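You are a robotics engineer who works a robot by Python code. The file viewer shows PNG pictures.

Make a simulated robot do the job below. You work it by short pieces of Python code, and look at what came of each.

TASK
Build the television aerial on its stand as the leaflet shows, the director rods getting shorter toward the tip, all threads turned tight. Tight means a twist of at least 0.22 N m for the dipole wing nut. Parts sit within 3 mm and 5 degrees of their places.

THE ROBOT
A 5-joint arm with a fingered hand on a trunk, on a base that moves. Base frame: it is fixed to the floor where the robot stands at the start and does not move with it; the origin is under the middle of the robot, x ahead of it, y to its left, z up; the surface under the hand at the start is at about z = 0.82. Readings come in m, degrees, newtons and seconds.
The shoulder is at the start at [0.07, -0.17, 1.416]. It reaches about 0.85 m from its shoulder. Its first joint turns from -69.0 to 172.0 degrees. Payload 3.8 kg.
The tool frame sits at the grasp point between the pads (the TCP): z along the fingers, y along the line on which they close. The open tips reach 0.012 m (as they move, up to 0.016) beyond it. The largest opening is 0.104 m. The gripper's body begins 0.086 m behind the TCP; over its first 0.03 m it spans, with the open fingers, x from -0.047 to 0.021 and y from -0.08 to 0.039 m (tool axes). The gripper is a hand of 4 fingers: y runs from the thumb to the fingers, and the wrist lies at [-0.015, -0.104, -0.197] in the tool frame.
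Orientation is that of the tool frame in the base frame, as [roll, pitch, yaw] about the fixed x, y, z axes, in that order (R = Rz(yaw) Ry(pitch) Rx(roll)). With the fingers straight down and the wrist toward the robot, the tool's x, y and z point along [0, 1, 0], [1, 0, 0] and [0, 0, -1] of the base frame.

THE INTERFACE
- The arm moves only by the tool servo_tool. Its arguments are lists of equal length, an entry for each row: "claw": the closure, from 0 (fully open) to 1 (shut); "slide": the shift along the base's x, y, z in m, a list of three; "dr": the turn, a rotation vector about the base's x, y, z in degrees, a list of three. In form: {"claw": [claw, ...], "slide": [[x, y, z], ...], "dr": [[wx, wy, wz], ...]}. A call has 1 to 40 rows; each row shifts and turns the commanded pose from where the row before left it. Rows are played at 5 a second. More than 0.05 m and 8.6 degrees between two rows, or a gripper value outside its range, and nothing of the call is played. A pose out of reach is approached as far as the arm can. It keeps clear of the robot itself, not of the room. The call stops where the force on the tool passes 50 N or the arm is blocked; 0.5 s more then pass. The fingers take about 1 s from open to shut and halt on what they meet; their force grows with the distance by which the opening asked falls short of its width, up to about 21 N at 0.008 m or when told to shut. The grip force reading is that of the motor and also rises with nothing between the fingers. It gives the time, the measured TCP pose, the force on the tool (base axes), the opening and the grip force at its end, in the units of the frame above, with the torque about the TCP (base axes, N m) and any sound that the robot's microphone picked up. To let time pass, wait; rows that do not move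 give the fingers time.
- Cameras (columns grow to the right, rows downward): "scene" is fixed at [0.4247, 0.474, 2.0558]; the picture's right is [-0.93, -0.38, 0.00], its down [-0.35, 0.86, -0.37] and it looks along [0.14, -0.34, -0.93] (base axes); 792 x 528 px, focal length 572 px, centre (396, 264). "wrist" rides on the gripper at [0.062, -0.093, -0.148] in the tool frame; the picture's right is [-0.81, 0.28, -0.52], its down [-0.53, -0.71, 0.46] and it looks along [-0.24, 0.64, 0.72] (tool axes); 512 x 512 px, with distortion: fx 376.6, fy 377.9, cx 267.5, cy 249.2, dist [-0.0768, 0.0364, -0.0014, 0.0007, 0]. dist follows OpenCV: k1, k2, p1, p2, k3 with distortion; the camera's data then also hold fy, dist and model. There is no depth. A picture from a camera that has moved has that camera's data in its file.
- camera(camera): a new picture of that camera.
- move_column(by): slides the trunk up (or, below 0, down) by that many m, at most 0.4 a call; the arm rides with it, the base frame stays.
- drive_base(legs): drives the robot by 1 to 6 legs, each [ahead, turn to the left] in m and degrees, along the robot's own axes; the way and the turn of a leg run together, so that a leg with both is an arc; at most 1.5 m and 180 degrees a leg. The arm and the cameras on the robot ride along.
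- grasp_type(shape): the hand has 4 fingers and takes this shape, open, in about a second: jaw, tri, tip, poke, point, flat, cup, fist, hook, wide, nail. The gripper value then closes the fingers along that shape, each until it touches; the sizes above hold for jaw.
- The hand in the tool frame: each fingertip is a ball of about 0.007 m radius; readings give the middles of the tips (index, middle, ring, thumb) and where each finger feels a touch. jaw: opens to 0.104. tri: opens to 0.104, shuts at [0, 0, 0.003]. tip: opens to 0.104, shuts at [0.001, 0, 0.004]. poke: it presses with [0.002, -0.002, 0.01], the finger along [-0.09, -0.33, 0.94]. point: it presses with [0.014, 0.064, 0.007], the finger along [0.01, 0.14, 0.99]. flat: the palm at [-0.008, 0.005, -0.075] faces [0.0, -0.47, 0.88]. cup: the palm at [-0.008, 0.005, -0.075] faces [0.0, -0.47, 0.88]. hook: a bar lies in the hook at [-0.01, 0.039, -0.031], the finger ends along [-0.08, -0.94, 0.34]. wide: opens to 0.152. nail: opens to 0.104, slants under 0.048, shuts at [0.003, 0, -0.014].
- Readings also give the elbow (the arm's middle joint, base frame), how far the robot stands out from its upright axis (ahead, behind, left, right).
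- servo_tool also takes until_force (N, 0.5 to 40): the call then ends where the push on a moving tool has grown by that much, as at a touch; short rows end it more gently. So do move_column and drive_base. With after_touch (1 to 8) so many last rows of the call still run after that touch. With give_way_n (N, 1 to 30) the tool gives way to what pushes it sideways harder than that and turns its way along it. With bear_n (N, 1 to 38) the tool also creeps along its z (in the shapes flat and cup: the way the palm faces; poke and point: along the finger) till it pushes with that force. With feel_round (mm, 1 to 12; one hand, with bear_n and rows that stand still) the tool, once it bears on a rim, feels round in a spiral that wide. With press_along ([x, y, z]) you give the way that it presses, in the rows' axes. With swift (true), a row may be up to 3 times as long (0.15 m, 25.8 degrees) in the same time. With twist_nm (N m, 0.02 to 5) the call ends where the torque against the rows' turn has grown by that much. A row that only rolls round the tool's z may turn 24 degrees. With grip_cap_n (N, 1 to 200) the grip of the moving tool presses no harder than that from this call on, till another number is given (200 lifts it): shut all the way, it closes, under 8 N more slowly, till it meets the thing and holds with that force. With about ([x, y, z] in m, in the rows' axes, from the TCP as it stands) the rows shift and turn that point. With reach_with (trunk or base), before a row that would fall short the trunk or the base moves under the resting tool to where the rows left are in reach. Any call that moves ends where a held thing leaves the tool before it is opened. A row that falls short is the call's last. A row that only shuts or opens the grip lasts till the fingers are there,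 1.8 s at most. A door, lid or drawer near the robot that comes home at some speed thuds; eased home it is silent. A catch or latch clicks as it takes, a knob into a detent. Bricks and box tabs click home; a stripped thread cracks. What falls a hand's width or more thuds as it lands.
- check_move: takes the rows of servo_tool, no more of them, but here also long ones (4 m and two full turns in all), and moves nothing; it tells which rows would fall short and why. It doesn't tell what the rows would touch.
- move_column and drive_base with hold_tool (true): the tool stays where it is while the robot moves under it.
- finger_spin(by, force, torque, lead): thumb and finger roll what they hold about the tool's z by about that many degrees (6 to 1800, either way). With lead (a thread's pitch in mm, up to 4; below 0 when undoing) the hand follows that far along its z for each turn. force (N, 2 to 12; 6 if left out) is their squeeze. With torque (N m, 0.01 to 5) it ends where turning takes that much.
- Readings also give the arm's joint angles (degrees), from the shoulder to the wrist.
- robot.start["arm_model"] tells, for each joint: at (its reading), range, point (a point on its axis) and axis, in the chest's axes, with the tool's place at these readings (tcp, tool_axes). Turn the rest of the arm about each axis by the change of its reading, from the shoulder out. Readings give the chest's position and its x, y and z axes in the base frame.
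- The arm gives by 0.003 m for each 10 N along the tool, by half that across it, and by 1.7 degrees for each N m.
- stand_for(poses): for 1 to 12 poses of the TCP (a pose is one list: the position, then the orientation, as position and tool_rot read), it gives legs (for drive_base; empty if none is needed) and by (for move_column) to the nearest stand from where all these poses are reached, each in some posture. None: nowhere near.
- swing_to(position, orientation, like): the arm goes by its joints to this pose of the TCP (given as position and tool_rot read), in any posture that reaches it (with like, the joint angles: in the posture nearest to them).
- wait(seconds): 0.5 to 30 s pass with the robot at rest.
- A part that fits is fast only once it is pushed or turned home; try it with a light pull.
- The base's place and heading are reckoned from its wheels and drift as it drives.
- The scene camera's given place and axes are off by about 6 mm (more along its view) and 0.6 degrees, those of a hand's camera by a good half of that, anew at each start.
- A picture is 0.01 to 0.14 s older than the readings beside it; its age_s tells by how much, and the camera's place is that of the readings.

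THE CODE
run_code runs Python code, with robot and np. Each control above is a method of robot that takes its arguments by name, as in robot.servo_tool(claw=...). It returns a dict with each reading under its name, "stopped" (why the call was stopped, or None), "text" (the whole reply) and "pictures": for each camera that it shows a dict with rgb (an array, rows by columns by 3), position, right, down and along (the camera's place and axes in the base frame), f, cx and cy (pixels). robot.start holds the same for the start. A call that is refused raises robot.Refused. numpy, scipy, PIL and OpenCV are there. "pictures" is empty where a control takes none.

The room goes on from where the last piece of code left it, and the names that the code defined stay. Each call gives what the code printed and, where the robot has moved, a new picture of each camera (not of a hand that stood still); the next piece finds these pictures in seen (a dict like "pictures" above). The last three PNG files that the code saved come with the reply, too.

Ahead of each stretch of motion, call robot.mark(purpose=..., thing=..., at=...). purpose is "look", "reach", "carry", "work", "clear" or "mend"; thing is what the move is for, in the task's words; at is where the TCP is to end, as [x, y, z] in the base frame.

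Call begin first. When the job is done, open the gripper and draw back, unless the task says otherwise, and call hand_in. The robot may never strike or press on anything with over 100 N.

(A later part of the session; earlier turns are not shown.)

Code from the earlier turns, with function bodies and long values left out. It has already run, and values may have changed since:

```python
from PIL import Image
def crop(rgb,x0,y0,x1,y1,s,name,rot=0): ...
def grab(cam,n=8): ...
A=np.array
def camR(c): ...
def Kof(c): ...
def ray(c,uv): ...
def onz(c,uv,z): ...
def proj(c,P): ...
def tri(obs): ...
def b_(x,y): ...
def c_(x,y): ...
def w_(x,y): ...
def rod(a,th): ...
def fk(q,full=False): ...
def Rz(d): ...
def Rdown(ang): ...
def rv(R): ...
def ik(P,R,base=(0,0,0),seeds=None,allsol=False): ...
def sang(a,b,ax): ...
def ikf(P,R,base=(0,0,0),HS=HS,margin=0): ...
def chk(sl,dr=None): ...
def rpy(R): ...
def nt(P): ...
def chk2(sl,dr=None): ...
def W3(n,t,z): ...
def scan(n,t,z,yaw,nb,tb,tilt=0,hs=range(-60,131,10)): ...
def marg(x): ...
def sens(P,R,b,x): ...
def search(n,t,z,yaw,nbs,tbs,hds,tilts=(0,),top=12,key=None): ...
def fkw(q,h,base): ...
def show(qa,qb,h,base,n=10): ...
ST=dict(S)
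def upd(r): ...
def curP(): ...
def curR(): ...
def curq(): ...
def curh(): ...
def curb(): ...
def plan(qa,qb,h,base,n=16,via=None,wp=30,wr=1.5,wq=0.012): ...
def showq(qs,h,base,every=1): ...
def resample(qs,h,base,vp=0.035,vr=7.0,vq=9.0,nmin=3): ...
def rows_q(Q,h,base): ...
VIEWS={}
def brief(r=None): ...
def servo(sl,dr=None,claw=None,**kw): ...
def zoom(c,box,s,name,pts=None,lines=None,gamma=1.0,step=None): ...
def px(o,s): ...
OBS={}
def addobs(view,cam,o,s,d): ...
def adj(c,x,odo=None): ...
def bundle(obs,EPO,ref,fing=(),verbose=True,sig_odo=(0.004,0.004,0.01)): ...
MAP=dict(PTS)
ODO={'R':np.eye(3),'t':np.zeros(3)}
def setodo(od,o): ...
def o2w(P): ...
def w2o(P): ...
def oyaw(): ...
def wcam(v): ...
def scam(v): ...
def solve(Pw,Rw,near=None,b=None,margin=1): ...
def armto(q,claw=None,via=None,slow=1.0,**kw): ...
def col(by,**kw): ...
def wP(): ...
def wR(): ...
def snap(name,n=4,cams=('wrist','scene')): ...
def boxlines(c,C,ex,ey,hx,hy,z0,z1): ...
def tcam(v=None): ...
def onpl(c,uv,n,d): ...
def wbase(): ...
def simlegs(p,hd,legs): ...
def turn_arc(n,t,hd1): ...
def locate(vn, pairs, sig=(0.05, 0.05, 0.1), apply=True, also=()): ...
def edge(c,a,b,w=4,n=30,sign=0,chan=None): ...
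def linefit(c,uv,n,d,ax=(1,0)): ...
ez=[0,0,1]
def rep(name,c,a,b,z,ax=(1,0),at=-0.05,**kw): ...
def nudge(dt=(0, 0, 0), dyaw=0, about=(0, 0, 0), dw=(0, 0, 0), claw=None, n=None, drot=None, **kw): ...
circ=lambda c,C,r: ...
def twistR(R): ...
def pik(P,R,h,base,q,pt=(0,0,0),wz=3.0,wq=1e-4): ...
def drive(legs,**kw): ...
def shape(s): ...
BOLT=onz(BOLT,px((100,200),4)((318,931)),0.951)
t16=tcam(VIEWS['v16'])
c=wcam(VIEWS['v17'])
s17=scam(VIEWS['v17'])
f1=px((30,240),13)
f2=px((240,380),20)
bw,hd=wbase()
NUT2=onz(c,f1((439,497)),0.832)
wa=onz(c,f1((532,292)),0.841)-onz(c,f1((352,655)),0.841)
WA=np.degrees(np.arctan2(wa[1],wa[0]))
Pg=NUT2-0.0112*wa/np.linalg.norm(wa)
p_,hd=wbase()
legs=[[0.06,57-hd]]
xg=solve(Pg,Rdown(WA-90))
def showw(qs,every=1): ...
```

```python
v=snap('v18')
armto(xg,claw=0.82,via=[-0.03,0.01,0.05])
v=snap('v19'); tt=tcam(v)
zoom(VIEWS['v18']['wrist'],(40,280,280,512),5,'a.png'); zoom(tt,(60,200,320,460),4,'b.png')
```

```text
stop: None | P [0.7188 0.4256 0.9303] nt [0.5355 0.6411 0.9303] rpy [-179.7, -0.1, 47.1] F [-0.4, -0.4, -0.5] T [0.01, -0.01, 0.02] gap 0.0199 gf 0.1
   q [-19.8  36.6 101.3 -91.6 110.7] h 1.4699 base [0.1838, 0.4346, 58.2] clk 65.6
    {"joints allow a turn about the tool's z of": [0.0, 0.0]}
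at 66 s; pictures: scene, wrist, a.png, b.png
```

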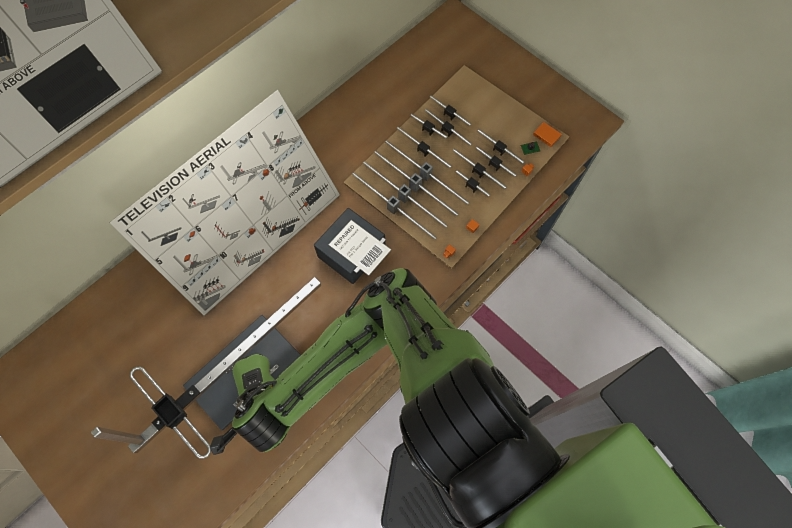

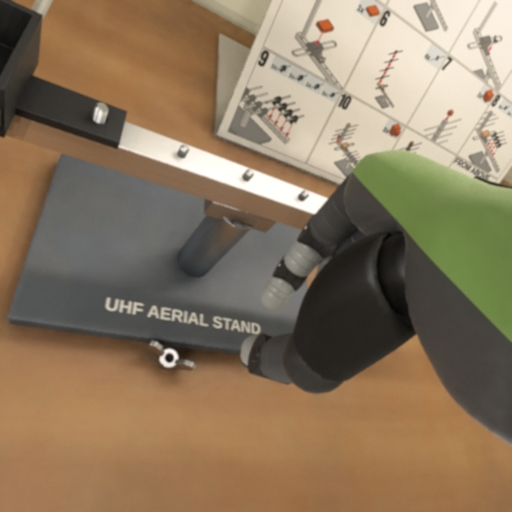

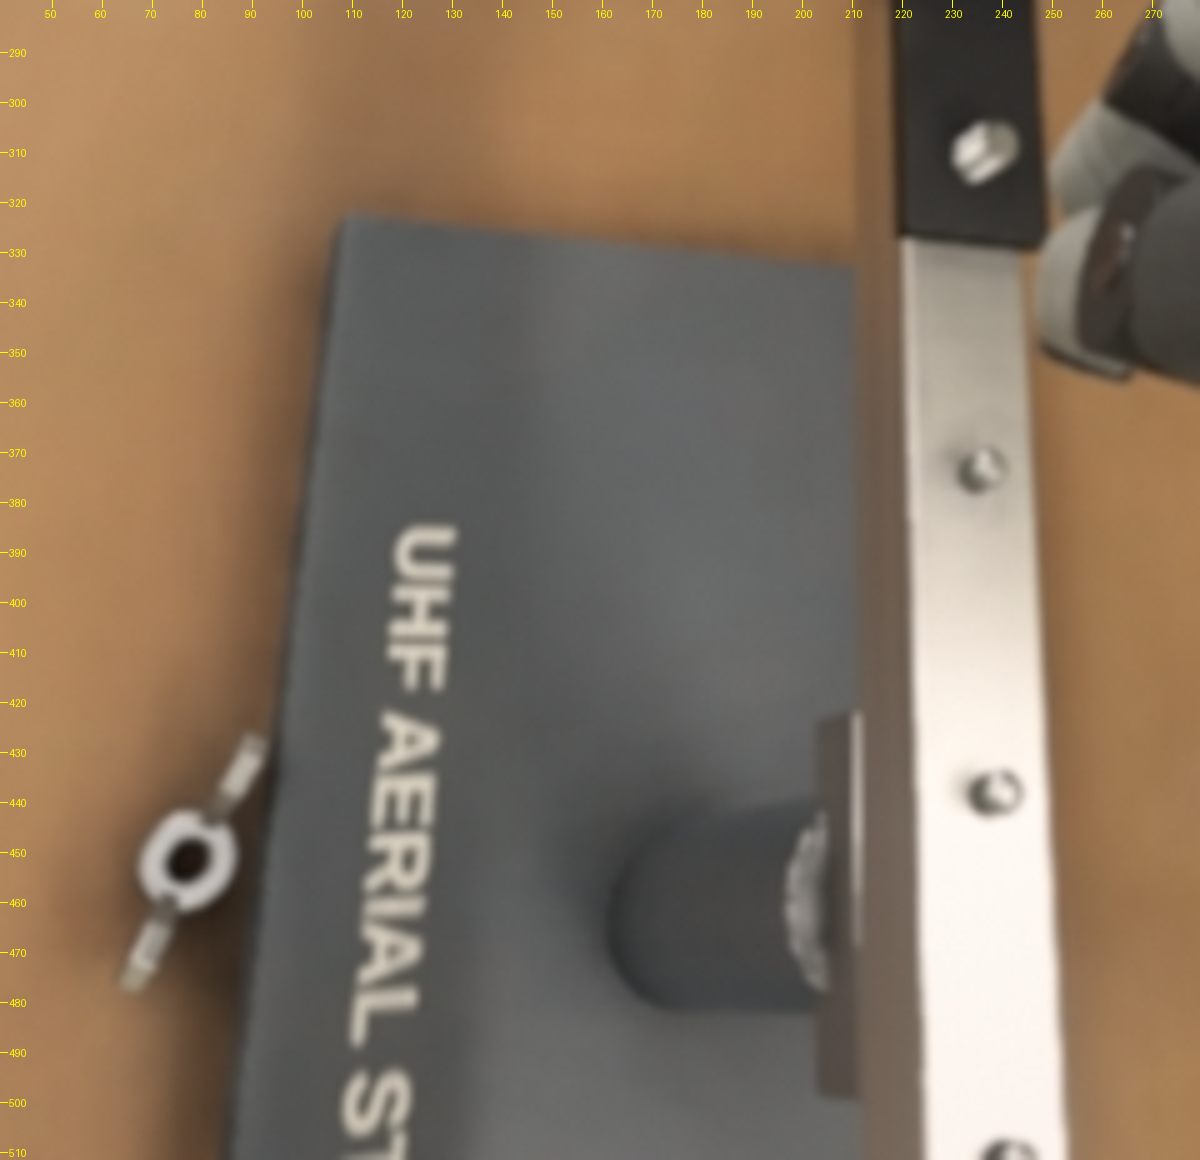

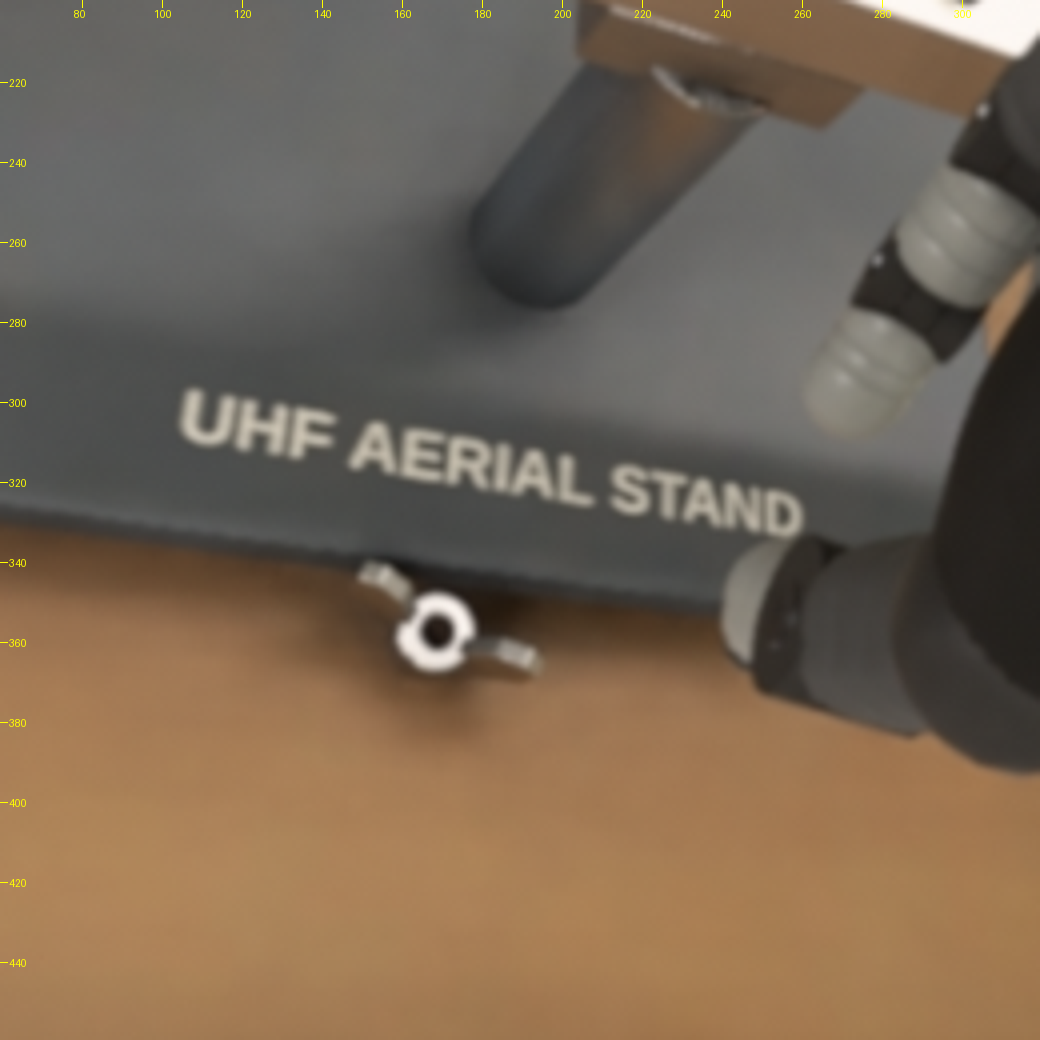

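```python
zoom(tt,(80,90,330,220),5,'a.png')
addobs('v18','wrist',(40,280),5,dict(n2H=(188,861),n2P=(256,738),n2M=(131,988),plMP=(343,216),boltT=(1000,144),s8=(982,470),s7=(997,793)))
addobs('v19','wrist',(60,200),4,dict(n2H=(437,631),n2P=(362,572),n2M=(540,668)))
addobs('v17','wrist',(30,240),13,dict(n2H=(439,497)))
addobs('v17','scene',(240,380),20,dict(n2H=(435,385)))
for k in ['n2H','n2P','n2M']:
    X,e=tri([(wcam(VIEWS[vn]),OBS[(vn,'wrist',k)]) for vn in ['v18','v19']]); print(k,nt(X),e,'tool',wR().T@(X-wP()))
for vn in ['v18','v19']: print(vn,[nt(onz(wcam(VIEWS[vn]),OBS[(vn,'wrist','n2H')],z)).round(4) for z in (0.828,0.832)])
print(nt(tri([(wcam(VIEWS['v18']),OBS[('v18','wrist','plMP')]),(wcam(VIEWS['v19']),(9.5,316.5))])[0]))
```

```text
n2H [0.5605 0.6421 0.8257] [array([ 0.2, -0.1]), array([0.1, 0.2])] tool [ 0.0162 -0.0007  0.1046]
n2P [0.5674 0.6578 0.8343] [array([ 0.1, -0.1]), array([0. , 0.1])] tool [ 0.0333 -0.001   0.0961]
n2M [0.5536 0.6264 0.8332] [array([-0.1,  0. ]), array([-0. , -0.1])] tool [-0.001  -0.0005  0.0971]
v18 [array([0.5601, 0.642 , 0.828 ]), array([0.5596, 0.6419, 0.832 ])]
v19 [array([0.5601, 0.6429, 0.828 ]), array([0.5591, 0.6442, 0.832 ])]
[0.5748 0.7391 0.8364]
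at 66 s; pictures: a.png
```

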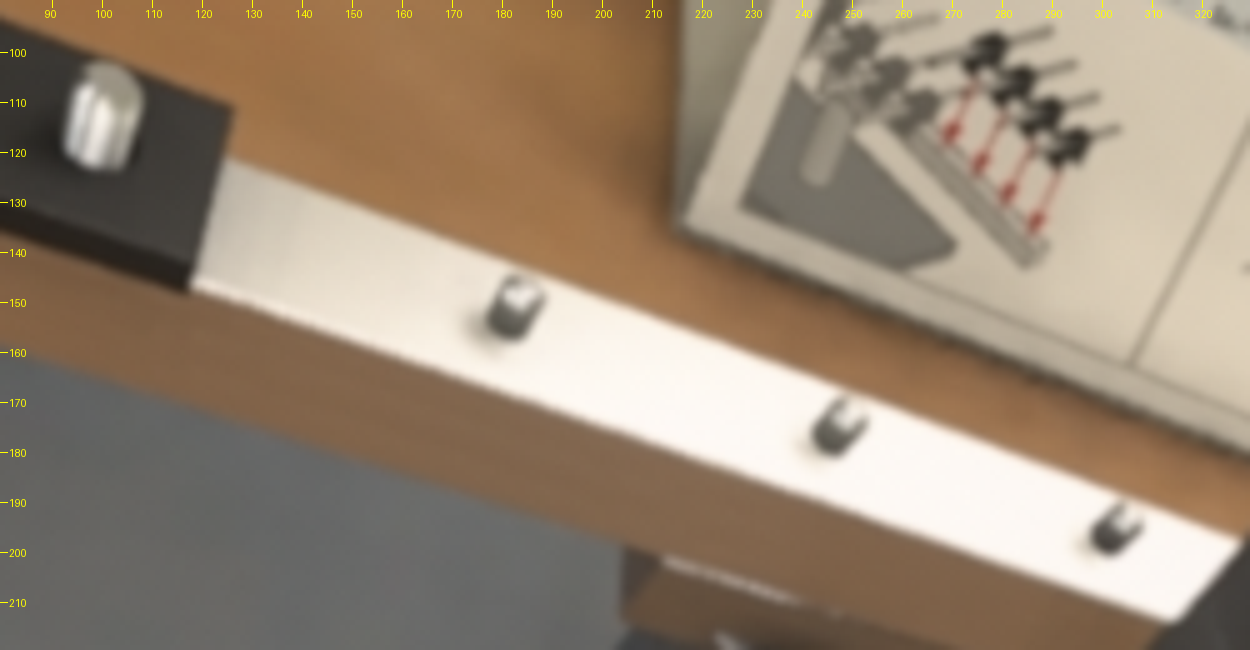

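```python
nudge((0.005,-0.0012,0))
col(0.862-curP()[2],until_force=3) if False else col(0.862-curP()[2])
v=snap('v20'); tt=tcam(v)
zoom(tt,(170,270,310,390),8,'a.png',pts=[proj(tt,A(f))[0] for f in ST['fingertips']]); print(ST['fingertips'])
```

```text
stop: None | P [0.7239 0.4288 0.9334] nt [0.5392 0.6458 0.9334] rpy [-179.9, -0.2, 47.2] F [0.0, -0.6, -0.3] T [-0.03, -0.01, -0.01] gap 0.0199 gf 0.0
   q [-19.   36.8 101.  -92.  110.2] h 1.4699 base [0.1838, 0.4346, 58.2] clk 66.2
    {"joints allow a turn about the tool's z of": [0.0, -60.0]}
stop: None | P [0.7247 0.4296 0.8625] nt [0.5397 0.6469 0.8625] rpy [179.9, 0.0, 47.3] F [-0.2, 0.5, 0.2] T [-0.01, 0.01, -0.02] gap 0.0199 gf 0.1
   q [-18.8  36.8 101.2 -92.6 109.9] h 1.398 base [0.1838, 0.4346, 58.2] clk 67.6
[[0.0001, 0.0153, 0.0044], [-0.0076, -0.0044, -0.0475], [-0.0247, -0.0073, -0.0552], [-0.0001, -0.0172, 0.0031]]
at 68 s; pictures: scene, wrist, a.png
```

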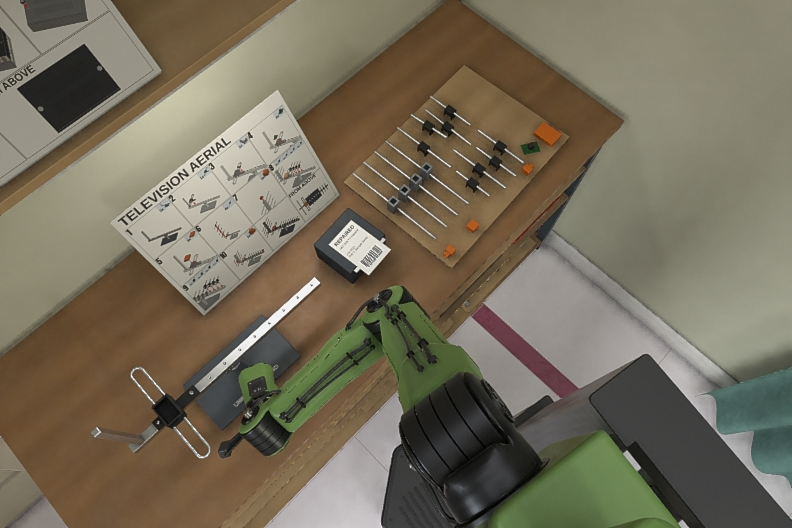

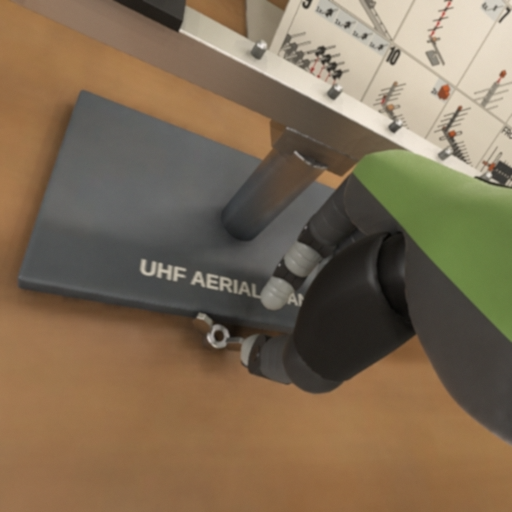

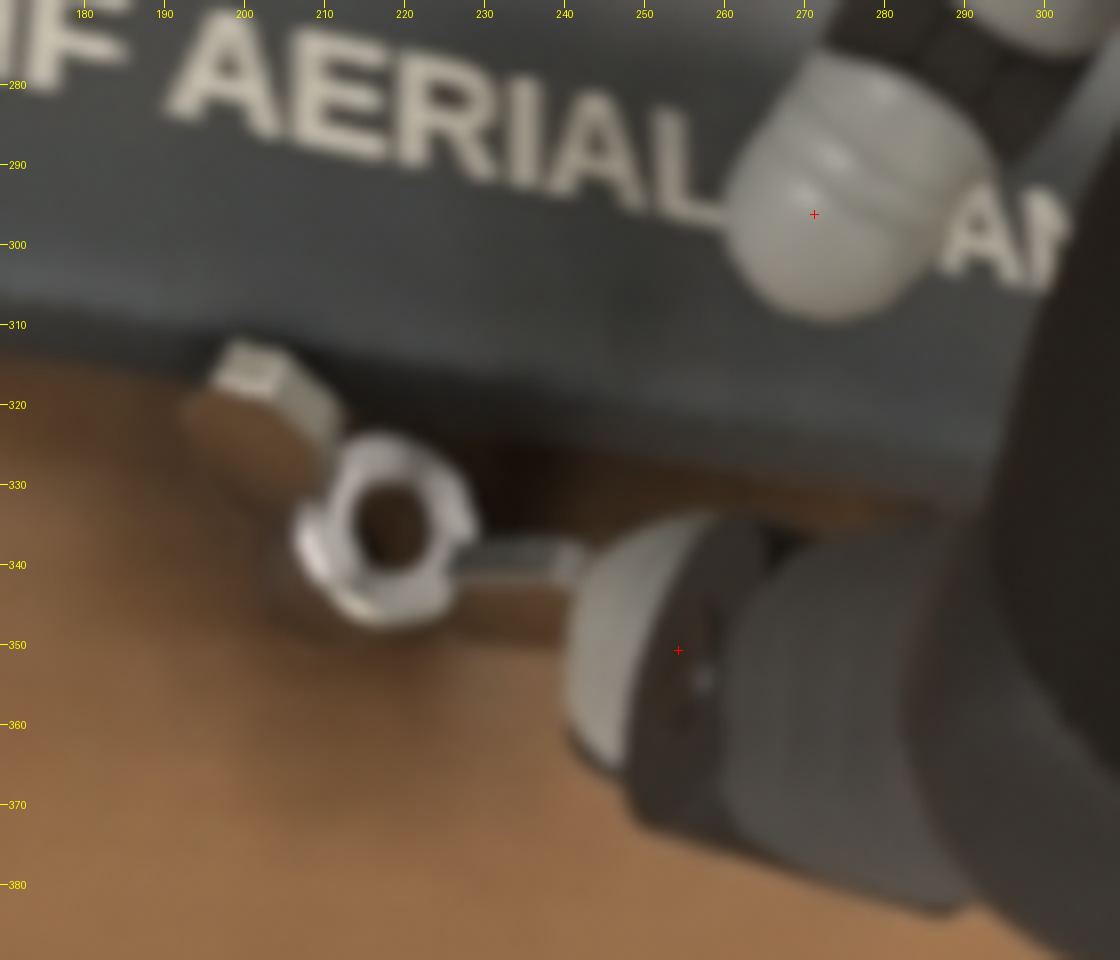

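```python
addobs('v20','wrist',(170,270),8,dict(n2H=(393,527)))
addobs('v20','wrist',(0,0),1,dict(plMP=(19.5,280.5)))
addobs('v19','wrist',(0,0),1,dict(plMP=(9.5,316.5)))
for vs in (['v18','v19','v20'],['v19','v20'],['v18','v20']):
    X,e=tri([(wcam(VIEWS[vn]),OBS[(vn,'wrist','n2H')]) for vn in vs]); print(nt(X),e,'tool',wR().T@(X-wP()))
X,e=tri([(wcam(VIEWS[vn]),OBS[(vn,'wrist','plMP')]) for vn in ['v18','v19','v20']]); print('plate',nt(X),e)
f3=px((170,270),8)
for z in [0.827,0.829,0.831]:
    print(z,'hub',onpl(tt,OBS[('v20','wrist','n2H')],ez,v['P'][2]-z),'plate foot edge',[onpl(tt,f3(u),ez,v['P'][2]-z+0.008).round(4) for u in [(0,357),(600,458),(950,500)]])
    pb=onpl(tt,f3((600,458)),ez,v['P'][2]-z+0.008); k=np.tan(np.radians(-21.3)); nrm=A([-(-k),1,0])
    e0=onpl(tt,f3((0,357)),ez,v['P'][2]-z+0.008); d_=pb-e0; nrm=A([-d_[1],d_[0],0]); print('   plate top z',v['P'][2]-onpl(tt,f3((600,392)),nrm,pb@nrm)[2])
```

```text
[0.56   0.6423 0.8288] [array([ 0. , -0.4]), array([ 1.3, -0.1]), array([-1.2,  0.1])] tool [ 0.0093 -0.0034  0.0337]
[0.5575 0.6458 0.8374] [array([0.2, 0.4]), array([-0.2, -0.5])] tool [ 0.0115 -0.0071  0.025 ]
[0.5599 0.642  0.8296] [array([-0.1,  0. ]), array([-0. , -0.1])] tool [ 0.009  -0.0034  0.0329]
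plate [0.5752 0.7397 0.8336] [array([0.5, 0. ]), array([-0.1,  2.2]), array([-0.1, -1.9])]
0.827 hub [ 0.0093 -0.0034  0.0355] plate foot edge [array([ 0.0374, -0.003 ,  0.0435]), array([-0.006 ,  0.0138,  0.0435]), array([-0.0353,  0.0265,  0.0435])]
   plate top z 0.831440445679557
0.829 hub [ 0.0099 -0.0043  0.0335] plate foot edge [array([ 0.0377, -0.0039,  0.0415]), array([-0.0053,  0.0127,  0.0415]), array([-0.0342,  0.0252,  0.0415])]
   plate top z 0.8333107561579574
0.831 hub [ 0.0105 -0.0053  0.0315] plate foot edge [array([ 0.0379, -0.0049,  0.0395]), array([-0.0045,  0.0116,  0.0395]), array([-0.0332,  0.024 ,  0.0395])]
   plate top z 0.8351810666363575
at 68 s; pictures: none, as the robot has not moved
```

```python
nudge((-0.0033,-0.0047,0),claw=0.905,n=3)
r=col(0.8405-curP()[2],until_force=2.5); print(r.get('touch'),ST['fingertips'])
v=snap('v21'); tt=tcam(v)
zoom(tt,(190,260,320,380),8,'a.png',pts=[proj(tt,A(f))[0] for f in ST['fingertips']],gamma=0.8)
```

```text
stop: None | P [0.7184 0.4309 0.8683] nt [0.5334 0.646  0.8683] rpy [179.9, 0.0, 47.2] F [-0.2, 0.2, 0.7] T [0.0, 0.02, -0.03] gap 0.0139 gf 2.9
   q [-19.4  36.8 103.1 -94.  110.3] h 1.398 base [0.1838, 0.4346, 58.2] clk 68.7
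    {"joints allow a turn about the tool's z of": [0.0, -70.0]}
stop: the force on the tool changed by as much as was asked; the commanded pose is now the measured one | P [0.717  0.4321 0.8412] nt [0.5316 0.6467 0.8412] rpy [179.9, 0.0, 47.3] F [-1.3, 1.0, 0.4] T [-0.02, 0.01, 0.01] gap 0.0108 gf 0.1
   q [-19.6  36.9 103.4 -94.2 110.4] h 1.3705 base [0.1838, 0.4346, 58.2] clk 71.3
    {'touch': [[0.0046, 0.0168, 0.0076], None, None, None]}
[[0.0046, 0.0168, 0.0076], None, None, None] [[0.0012, 0.0115, 0.0038], [-0.0093, -0.0041, -0.047], [-0.0248, -0.0071, -0.0549], [0.0003, -0.0122, 0.0036]]
at 71 s; pictures: scene, wrist, a.png
```

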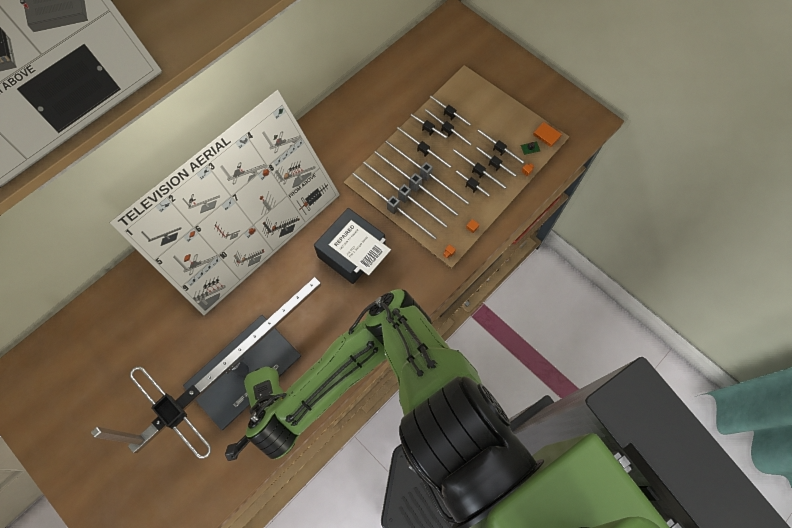

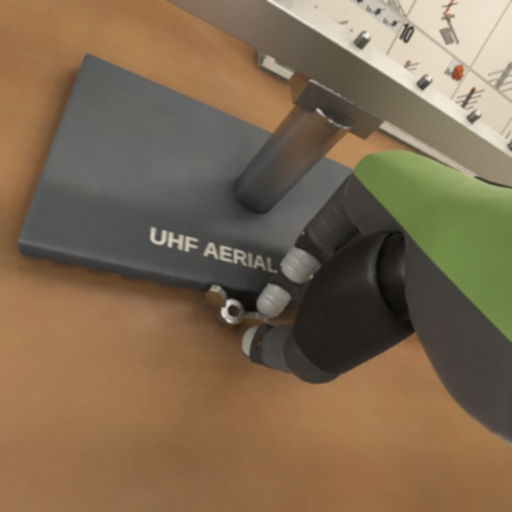

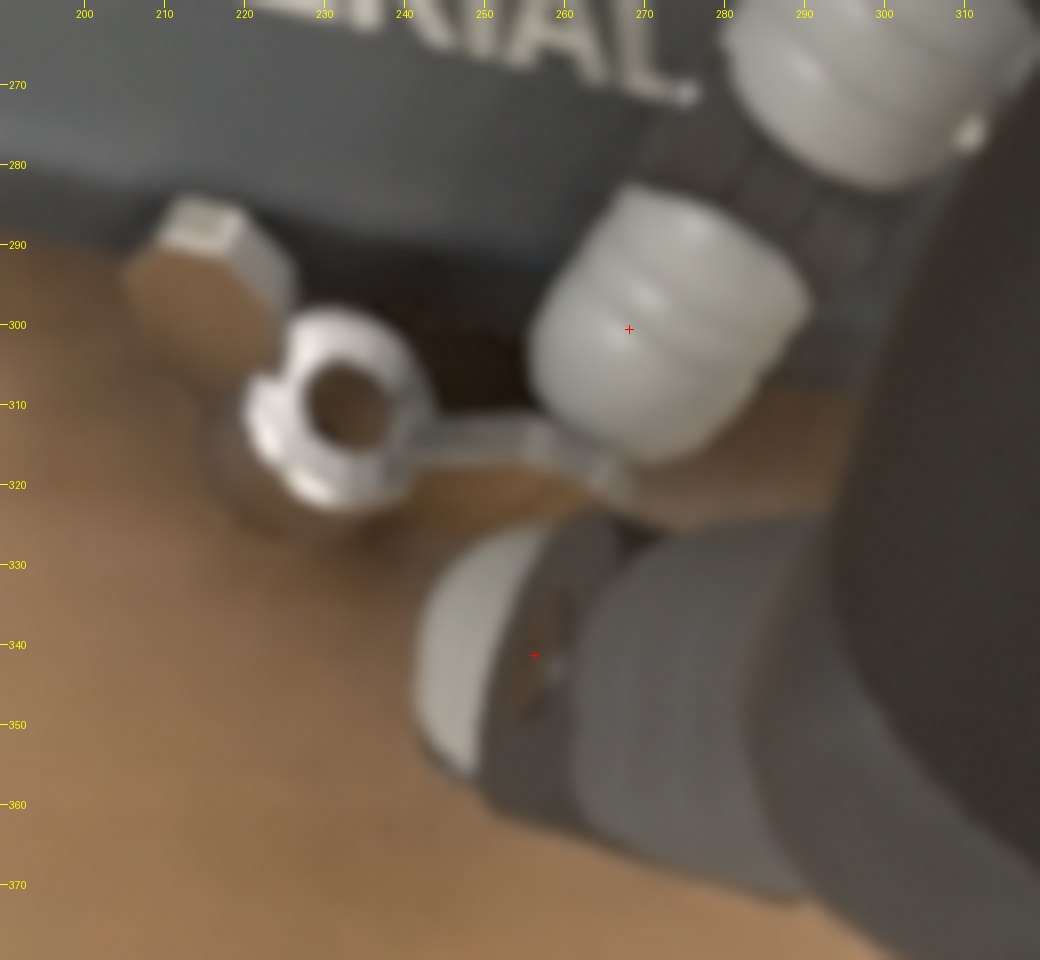

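```python
f4=px((190,260),8)
hub=onpl(tt,f4((348,407)),ez,0.0116); print('hub',hub)
for nm,u in [('near wing top inner',(533,437)),('near wing top outer',(605,465)),('tip',(628,497)),('far wing top',(205,218))]:
    print(nm,onpl(tt,f4(u),[0,1,0],hub[1]))
```

```text
hub [0.0144 0.0006 0.0116]
near wing top inner [0.0051 0.0006 0.0034]
near wing top outer [0.0006 0.0006 0.0019]
tip [-0.0023  0.0006  0.0037]
far wing top [0.0301 0.0006 0.0014]
at 71 s; pictures: none, as the robot has not moved
```

```python
def line(deltas,yaws=None,pt=(0,0,0),claw=None,Rref=None,dry=False,wz=3.0,**kw):
    # the point pt (tool axes) follows the given shifts (reported base axes) exactly; the hand leans as little as it can
    b=curb(); h=curh(); q=curq(); p,R,_=fkw(q,h,b); P=p+R@A(pt,float); Rr=R if Rref is None else Rref; Q=[q]
    for i,d in enumerate(deltas):
        Q.append(pik(P+A(d,float),(Rz(yaws[i]) if yaws is not None else np.eye(3))@Rr,h,b,Q[-1],pt,wz=wz))
    info=[twistR(fkw(z,h,b)[1]) for z in Q]; print('yaw/lean',[(round(a,1),round(l,1)) for a,l in info[::max(1,len(Q)//8)]+info[-1:]],'max dq',np.abs(np.diff(Q,axis=0)).max().round(1))
    if dry: return A(Q)
    sl,dr=rows_q(A(Q),h,b); return servo(sl,dr,claw,**kw)
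R_=curR(); D=[R_@A(d) for d in [(0.001,-0.002,0.0005),(0.002,-0.0035,0.002),(0.0025,-0.004,0.0042)]]
Q=line(D,dry=True); print(np.degrees(rv(fkw(Q[0],curh(),curb())[1].T@fkw(Q[-1],curh(),curb())[1])))
```

```text
yaw/lean [(np.float64(-42.7), np.float64(0.2)), (np.float64(-42.7), np.float64(0.1)), (np.float64(-42.7), np.float64(0.4)), (np.float64(-42.7), np.float64(0.6)), (np.float64(-42.7), np.float64(0.6))] max dq 0.5
[ 0.7354 -0.076   0.0041]
at 71 s; pictures: none, as the robot has not moved
```

```python
r=line(D,until_force=4); print(r.get('touch'))
v=snap('v22',cams=('wrist',)); tt=tcam(v)
zoom(tt,(190,260,320,380),8,'a.png',pts=[proj(tt,A(f))[0] for f in ST['fingertips']],gamma=0.8); print(ST['fingertips'])
```

```text
yaw/lean [(np.float64(-42.7), np.float64(0.2)), (np.float64(-42.7), np.float64(0.1)), (np.float64(-42.7), np.float64(0.4)), (np.float64(-42.7), np.float64(0.6)), (np.float64(-42.7), np.float64(0.6))] max dq 0.5
stop: stopped in row 3: the force on the tool changed by as much as was asked; the commanded pose now lies on the row's line, as far along as the tool got | P [0.7164 0.4314 0.8432] nt [0.5313 0.6458 0.8432] rpy [-180.0, 0.0, 47.2] F [-3.0, 0.3, 2.4] T [-0.02, 0.02, -0.04] gap 0.0083 gf 0.0
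   q [-19.3  36.7 103.5 -94.5 110.2] h 1.3705 base [0.1838, 0.4346, 58.2] clk 72.3
    {'touch': [[0.0023, 0.018, 0.008], None, None, None], "joints allow a turn about the tool's z of": [0.0, -60.0], 'stopped in row 3': "the force on the tool changed by as much as was asked; the commanded pose now lies on the row's line, as far along as the tool got"}
[[0.0023, 0.018, 0.008], None, None, None]
[[0.0009, 0.0118, 0.0053], [-0.0093, -0.0041, -0.047], [-0.0248, -0.0071, -0.0549], [0.0003, -0.0122, 0.0036]]
at 72 s; pictures: scene, wrist, a.png
```

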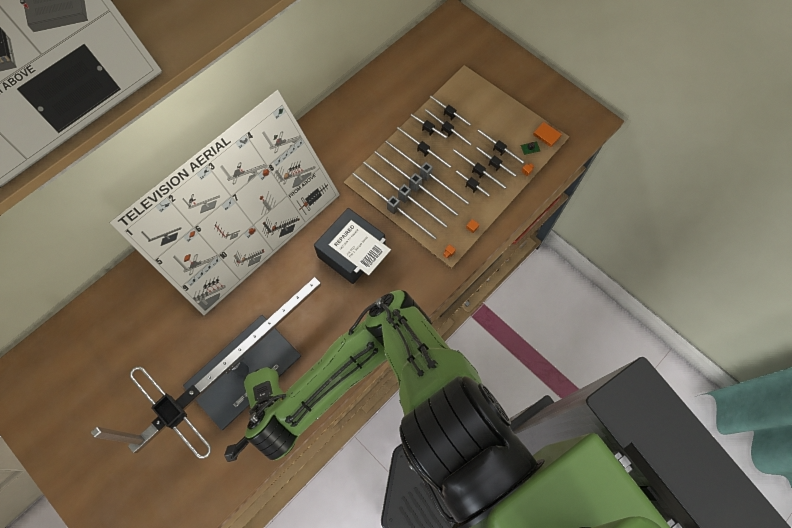

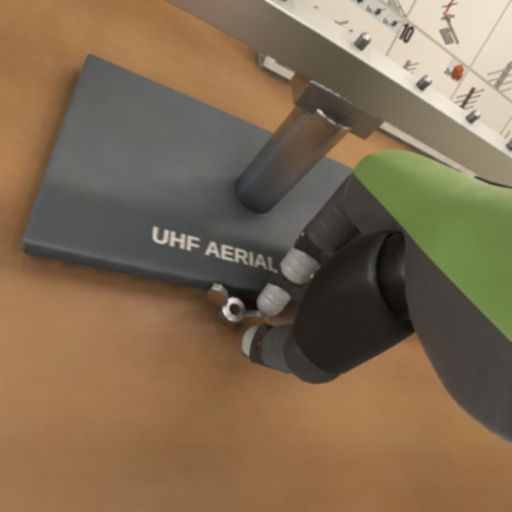

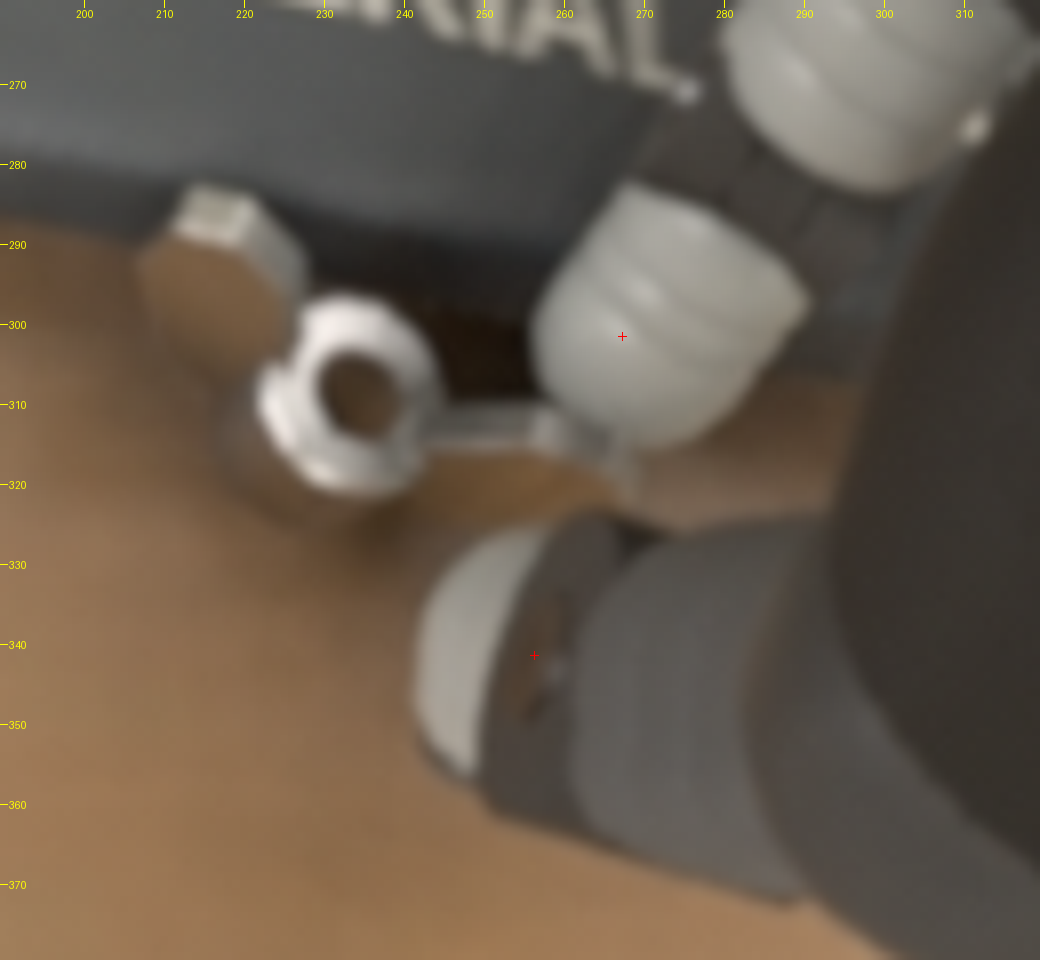

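```python
R_=curR(); r=line([R_@A(d) for d in [(0.0012,-0.002,0),(0.0025,-0.004,0)]]); print(r.get('touch'))
r=col(-0.0055,until_force=3); print(r.get('touch'))
v=snap('v23',cams=('wrist',)); tt=tcam(v)
zoom(tt,(190,260,320,380),8,'a.png',pts=[proj(tt,A(f))[0] for f in ST['fingertips']],gamma=0.8); print(ST['fingertips'])
```

```text
yaw/lean [(np.float64(-42.8), np.float64(0.0)), (np.float64(-42.8), np.float64(0.2)), (np.float64(-42.8), np.float64(0.5)), (np.float64(-42.8), np.float64(0.5))] max dq 0.3
stop: None | P [0.7152 0.4386 0.8425] nt [0.5278 0.6522 0.8425] rpy [-179.5, -0.3, 47.2] F [0.6, 0.1, -0.5] T [0.03, 0.0, -0.02] gap 0.0097 gf 0.1
   q [-18.7  36.2 103.7 -94.8 109.9] h 1.3705 base [0.1838, 0.4346, 58.2] clk 73.6
    {"joints allow a turn about the tool's z of": [0.0, -40.0]}
None
stop: None | P [0.7156 0.4376 0.8385] nt [0.5285 0.6514 0.8385] rpy [-179.4, -0.2, 47.2] F [-1.0, 0.1, 0.7] T [0.01, -0.02, -0.02] gap 0.0096 gf 0.0
   q [-18.6  36.1 103.6 -94.8 109.8] h 1.3668 base [0.1838, 0.4346, 58.2] clk 74.5
None
[[0.0008, 0.0116, 0.0039], [-0.0093, -0.0041, -0.047], [-0.0248, -0.0071, -0.0549], [0.0003, -0.0122, 0.0036]]
at 74 s; pictures: scene, wrist, a.png
```

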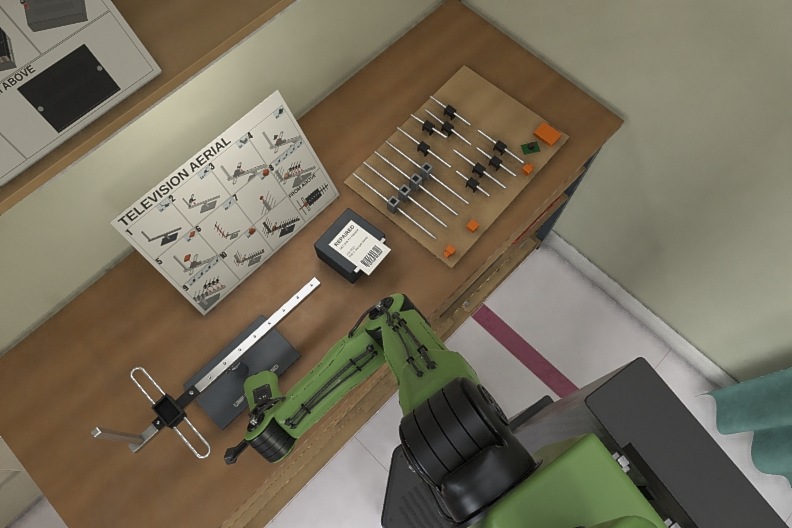

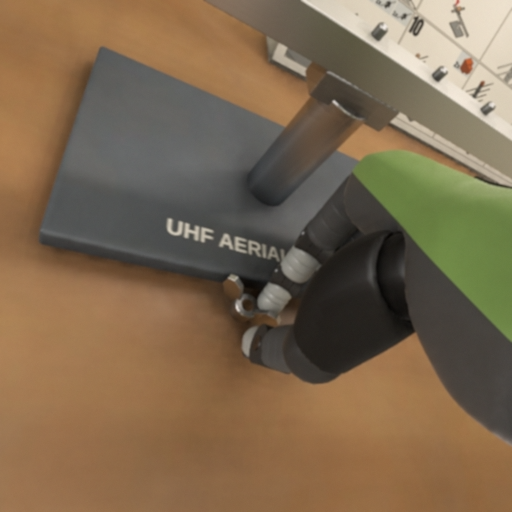

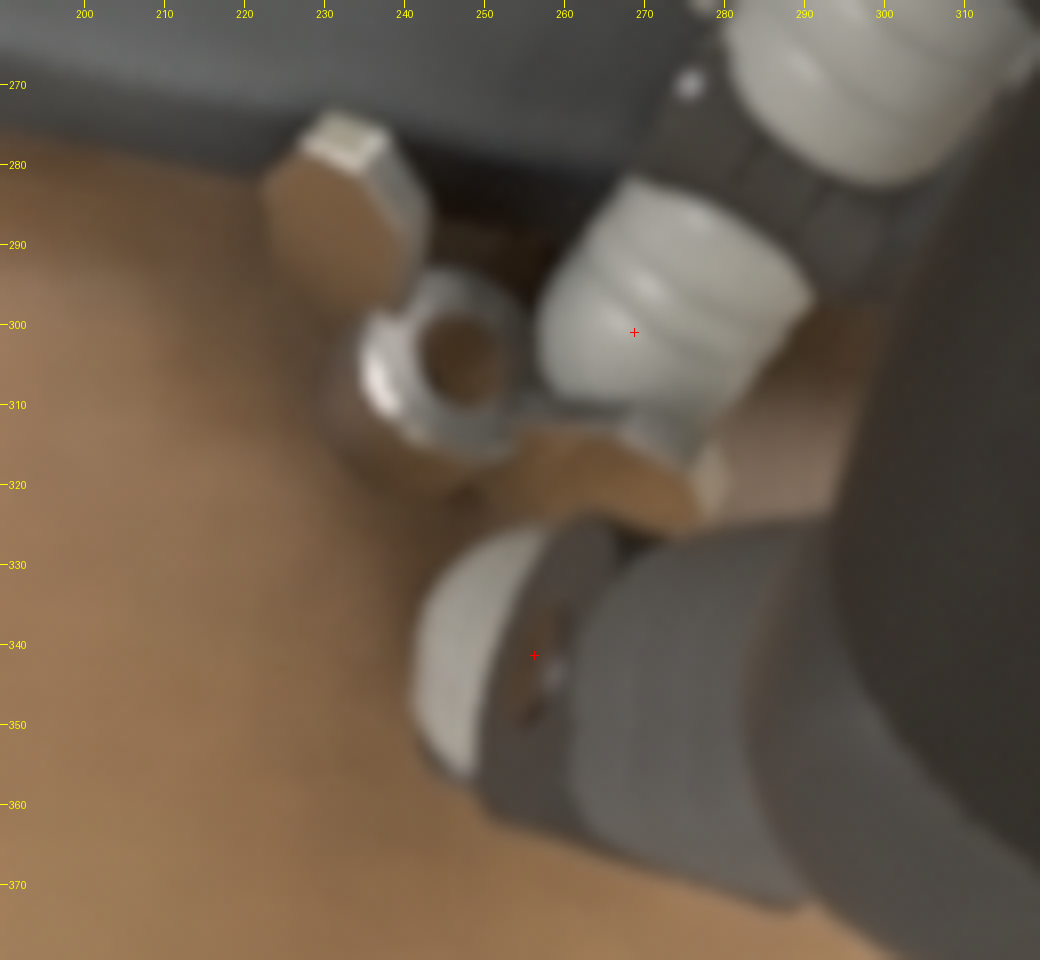

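```python
zt=v['P'][2]-0.8296
hub=onpl(tt,f4((461,362)),ez,zt); print('hub',hub)
for nm,u in [('near top inner',(625,430)),('near top outer',(700,460)),('far top',(343,140))]: print(nm,onpl(tt,f4(u),ez,zt-0.0098))
```

```text
hub [0.0094 0.0061 0.0089]
near top inner [ 0.0013  0.0018 -0.0009]
near top outer [-0.0041  0.0027 -0.0009]
far top [ 0.0249  0.009  -0.0009]
at 74 s; pictures: none, as the robot has not moved
```

```python
R_=curR(); r=line([R_@A(d) for d in [(-0.0014,0.0003,0.0003),(-0.0028,0.0006,0.0008)]])
r=servo([[0,0,0]]*3,claw=[1.0]*3,grip_cap_n=12); print(r['fingertips'])
v=snap('v24',cams=('wrist',)); tt=tcam(v)
zoom(tt,(190,260,320,380),8,'a.png',pts=[proj(tt,A(f))[0] for f in ST['fingertips']],gamma=0.8)
```

```text
yaw/lean [(np.float64(-42.8), np.float64(0.7)), (np.float64(-42.8), np.float64(0.6)), (np.float64(-42.8), np.float64(0.6)), (np.float64(-42.8), np.float64(0.6))] max dq 0.3
stop: None | P [0.7129 0.4362 0.8364] nt [0.5264 0.6492 0.8364] rpy [-179.5, -0.3, 47.2] F [0.6, 0.7, -0.2] T [0.01, 0.01, 0.01] gap 0.0096 gf 0.0
   q [-19.1  36.2 103.6 -94.5 110.1] h 1.3669 base [0.1838, 0.4346, 58.2] clk 75.6
    {"joints allow a turn about the tool's z of": [0.0, -60.0]}
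stop: None | P [0.7129 0.4361 0.8364] nt [0.5264 0.6491 0.8364] rpy [-179.5, -0.2, 47.2] F [0.8, 0.5, 0.1] T [-0.01, 0.03, 0.03] gap 0.0 gf 11.9
   q [-19.1  36.2 103.6 -94.5 110.1] h 1.3669 base [0.1838, 0.4346, 58.2] clk 76.9
    {'mean force': [0.05, 0.13, -0.09], 'touch': [[0.0026, 0.0015, 0.0049], None, None, [0.0016, -0.002, 0.0027]], "joints allow a turn about the tool's z of": [0.0, -60.0]}
[[0.0042, 0.0048, 0.0041], [-0.0089, -0.0035, -0.0522], [-0.0257, -0.0071, -0.0608], [0.0003, -0.0071, 0.0036]]
at 77 s; pictures: scene, wrist, a.png
```

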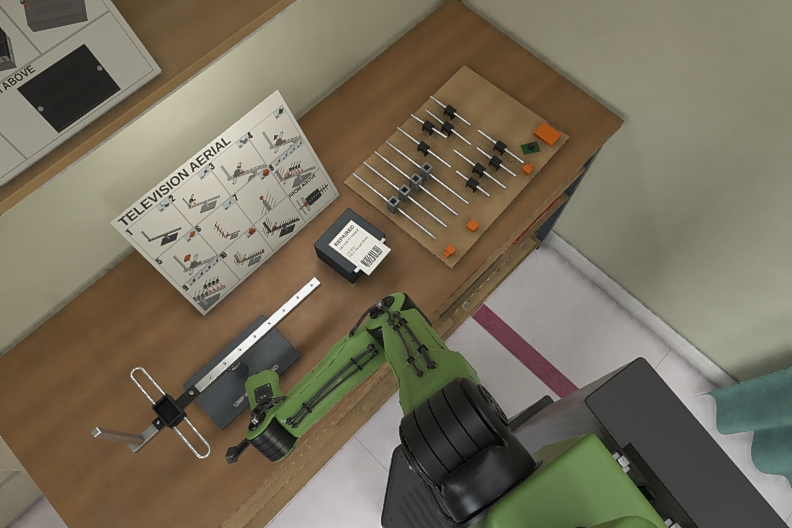

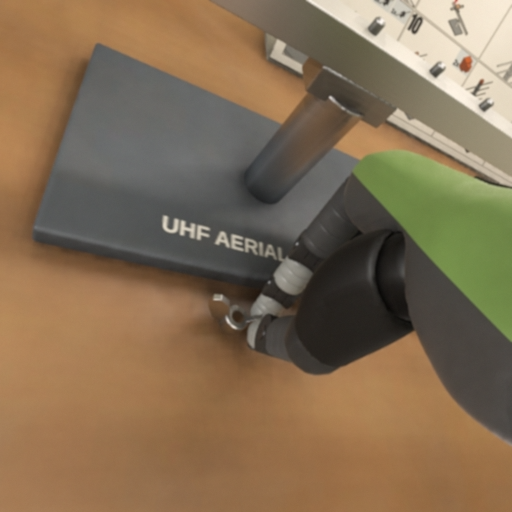

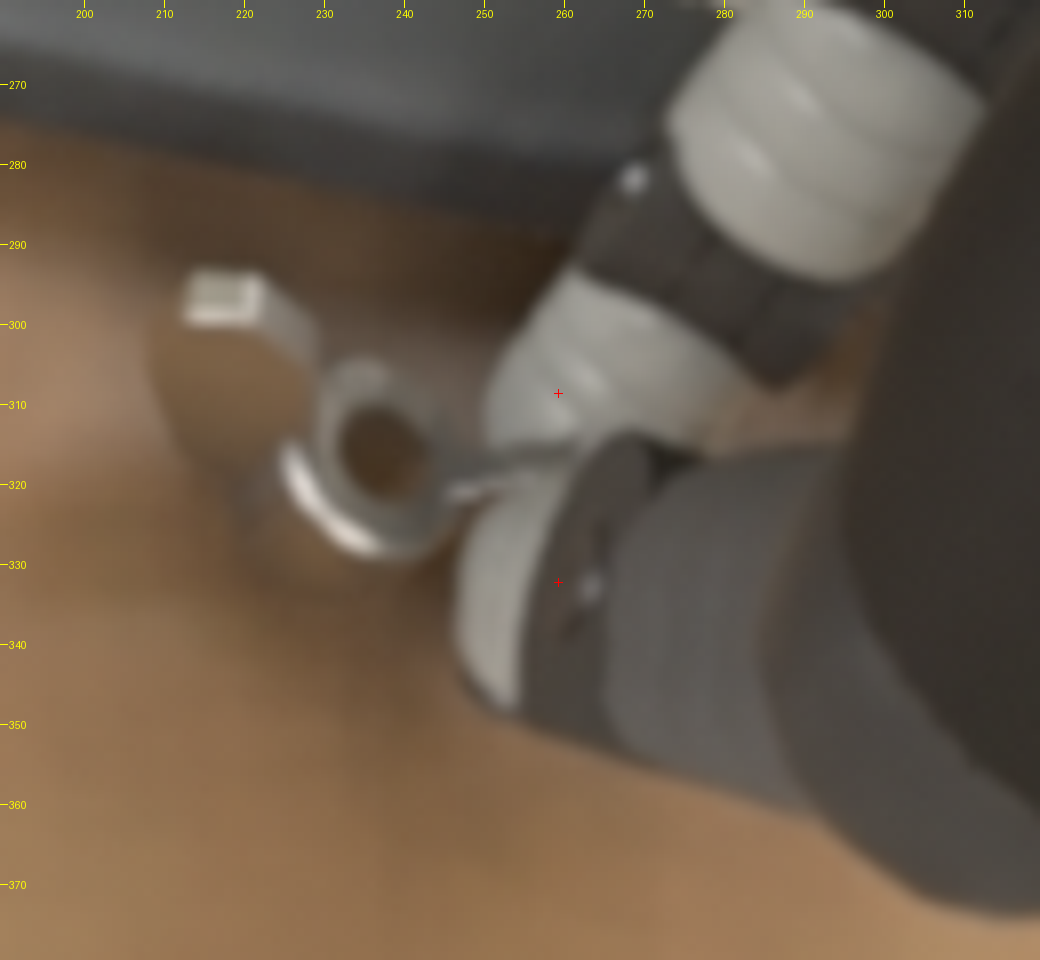

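```python
robot.mark(purpose='carry',thing='wing nut',at=W3(0.639,0.713,0.96).tolist())
r=col(0.02); print(r['fingertips'])
v=snap('v25',cams=('wrist',)); tt=tcam(v)
r=robot.wait(seconds=3); brief(r); print(r['fingertips'])
v2=snap('v26'); t2=tcam(v2)
zoom(tt,(190,270,300,360),6,'a.png',gamma=0.8); zoom(t2,(190,270,300,360),6,'b.png',gamma=0.8)
im=Image.new('RGB',(1320,540)); im.paste(Image.open('a.png'),(0,0)); im.paste(Image.open('b.png'),(660,0)); im.save('a.png'); import os; os.remove('b.png')
```

```text
stop: None | P [0.7142 0.4352 0.8563] nt [0.528  0.6486 0.8563] rpy [-179.6, -0.3, 47.2] F [0.6, -0.9, -0.3] T [-0.02, 0.0, 0.0] gap 0.0 gf 11.7
   q [-19.1  36.3 104.1 -95.  110.2] h 1.383 base [0.1838, 0.4346, 58.2] clk 77.9
    {'touch': [[0.0033, 0.0003, 0.004], None, None, [0.002, -0.0017, 0.0024]]}
[[0.0047, 0.0053, 0.0037], [-0.0091, -0.0027, -0.058], [-0.0257, -0.0046, -0.0657], [0.0003, -0.0071, 0.0036]]
stop: None | P [0.714  0.4352 0.8564] nt [0.5278 0.6486 0.8564] rpy [-179.6, -0.3, 47.2] F [-0.1, 0.1, -0.4] T [0.01, 0.0, -0.02] gap 0.0 gf 11.1
   q [-19.2  36.3 104.1 -94.9 110.2] h 1.383 base [0.1838, 0.4346, 58.2] clk 80.9
    {'mean force': [-0.1, -0.05, -0.1], 'touch': [[0.0038, 0.0016, 0.0042], None, None, [0.0038, -0.0021, 0.0034]]}
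[[0.0047, 0.0053, 0.0037], [-0.0091, -0.0021, -0.0593], [-0.025, -0.0038, -0.065], [0.0022, -0.0069, 0.0017]]
at 81 s; pictures: scene, wrist, a.png
```

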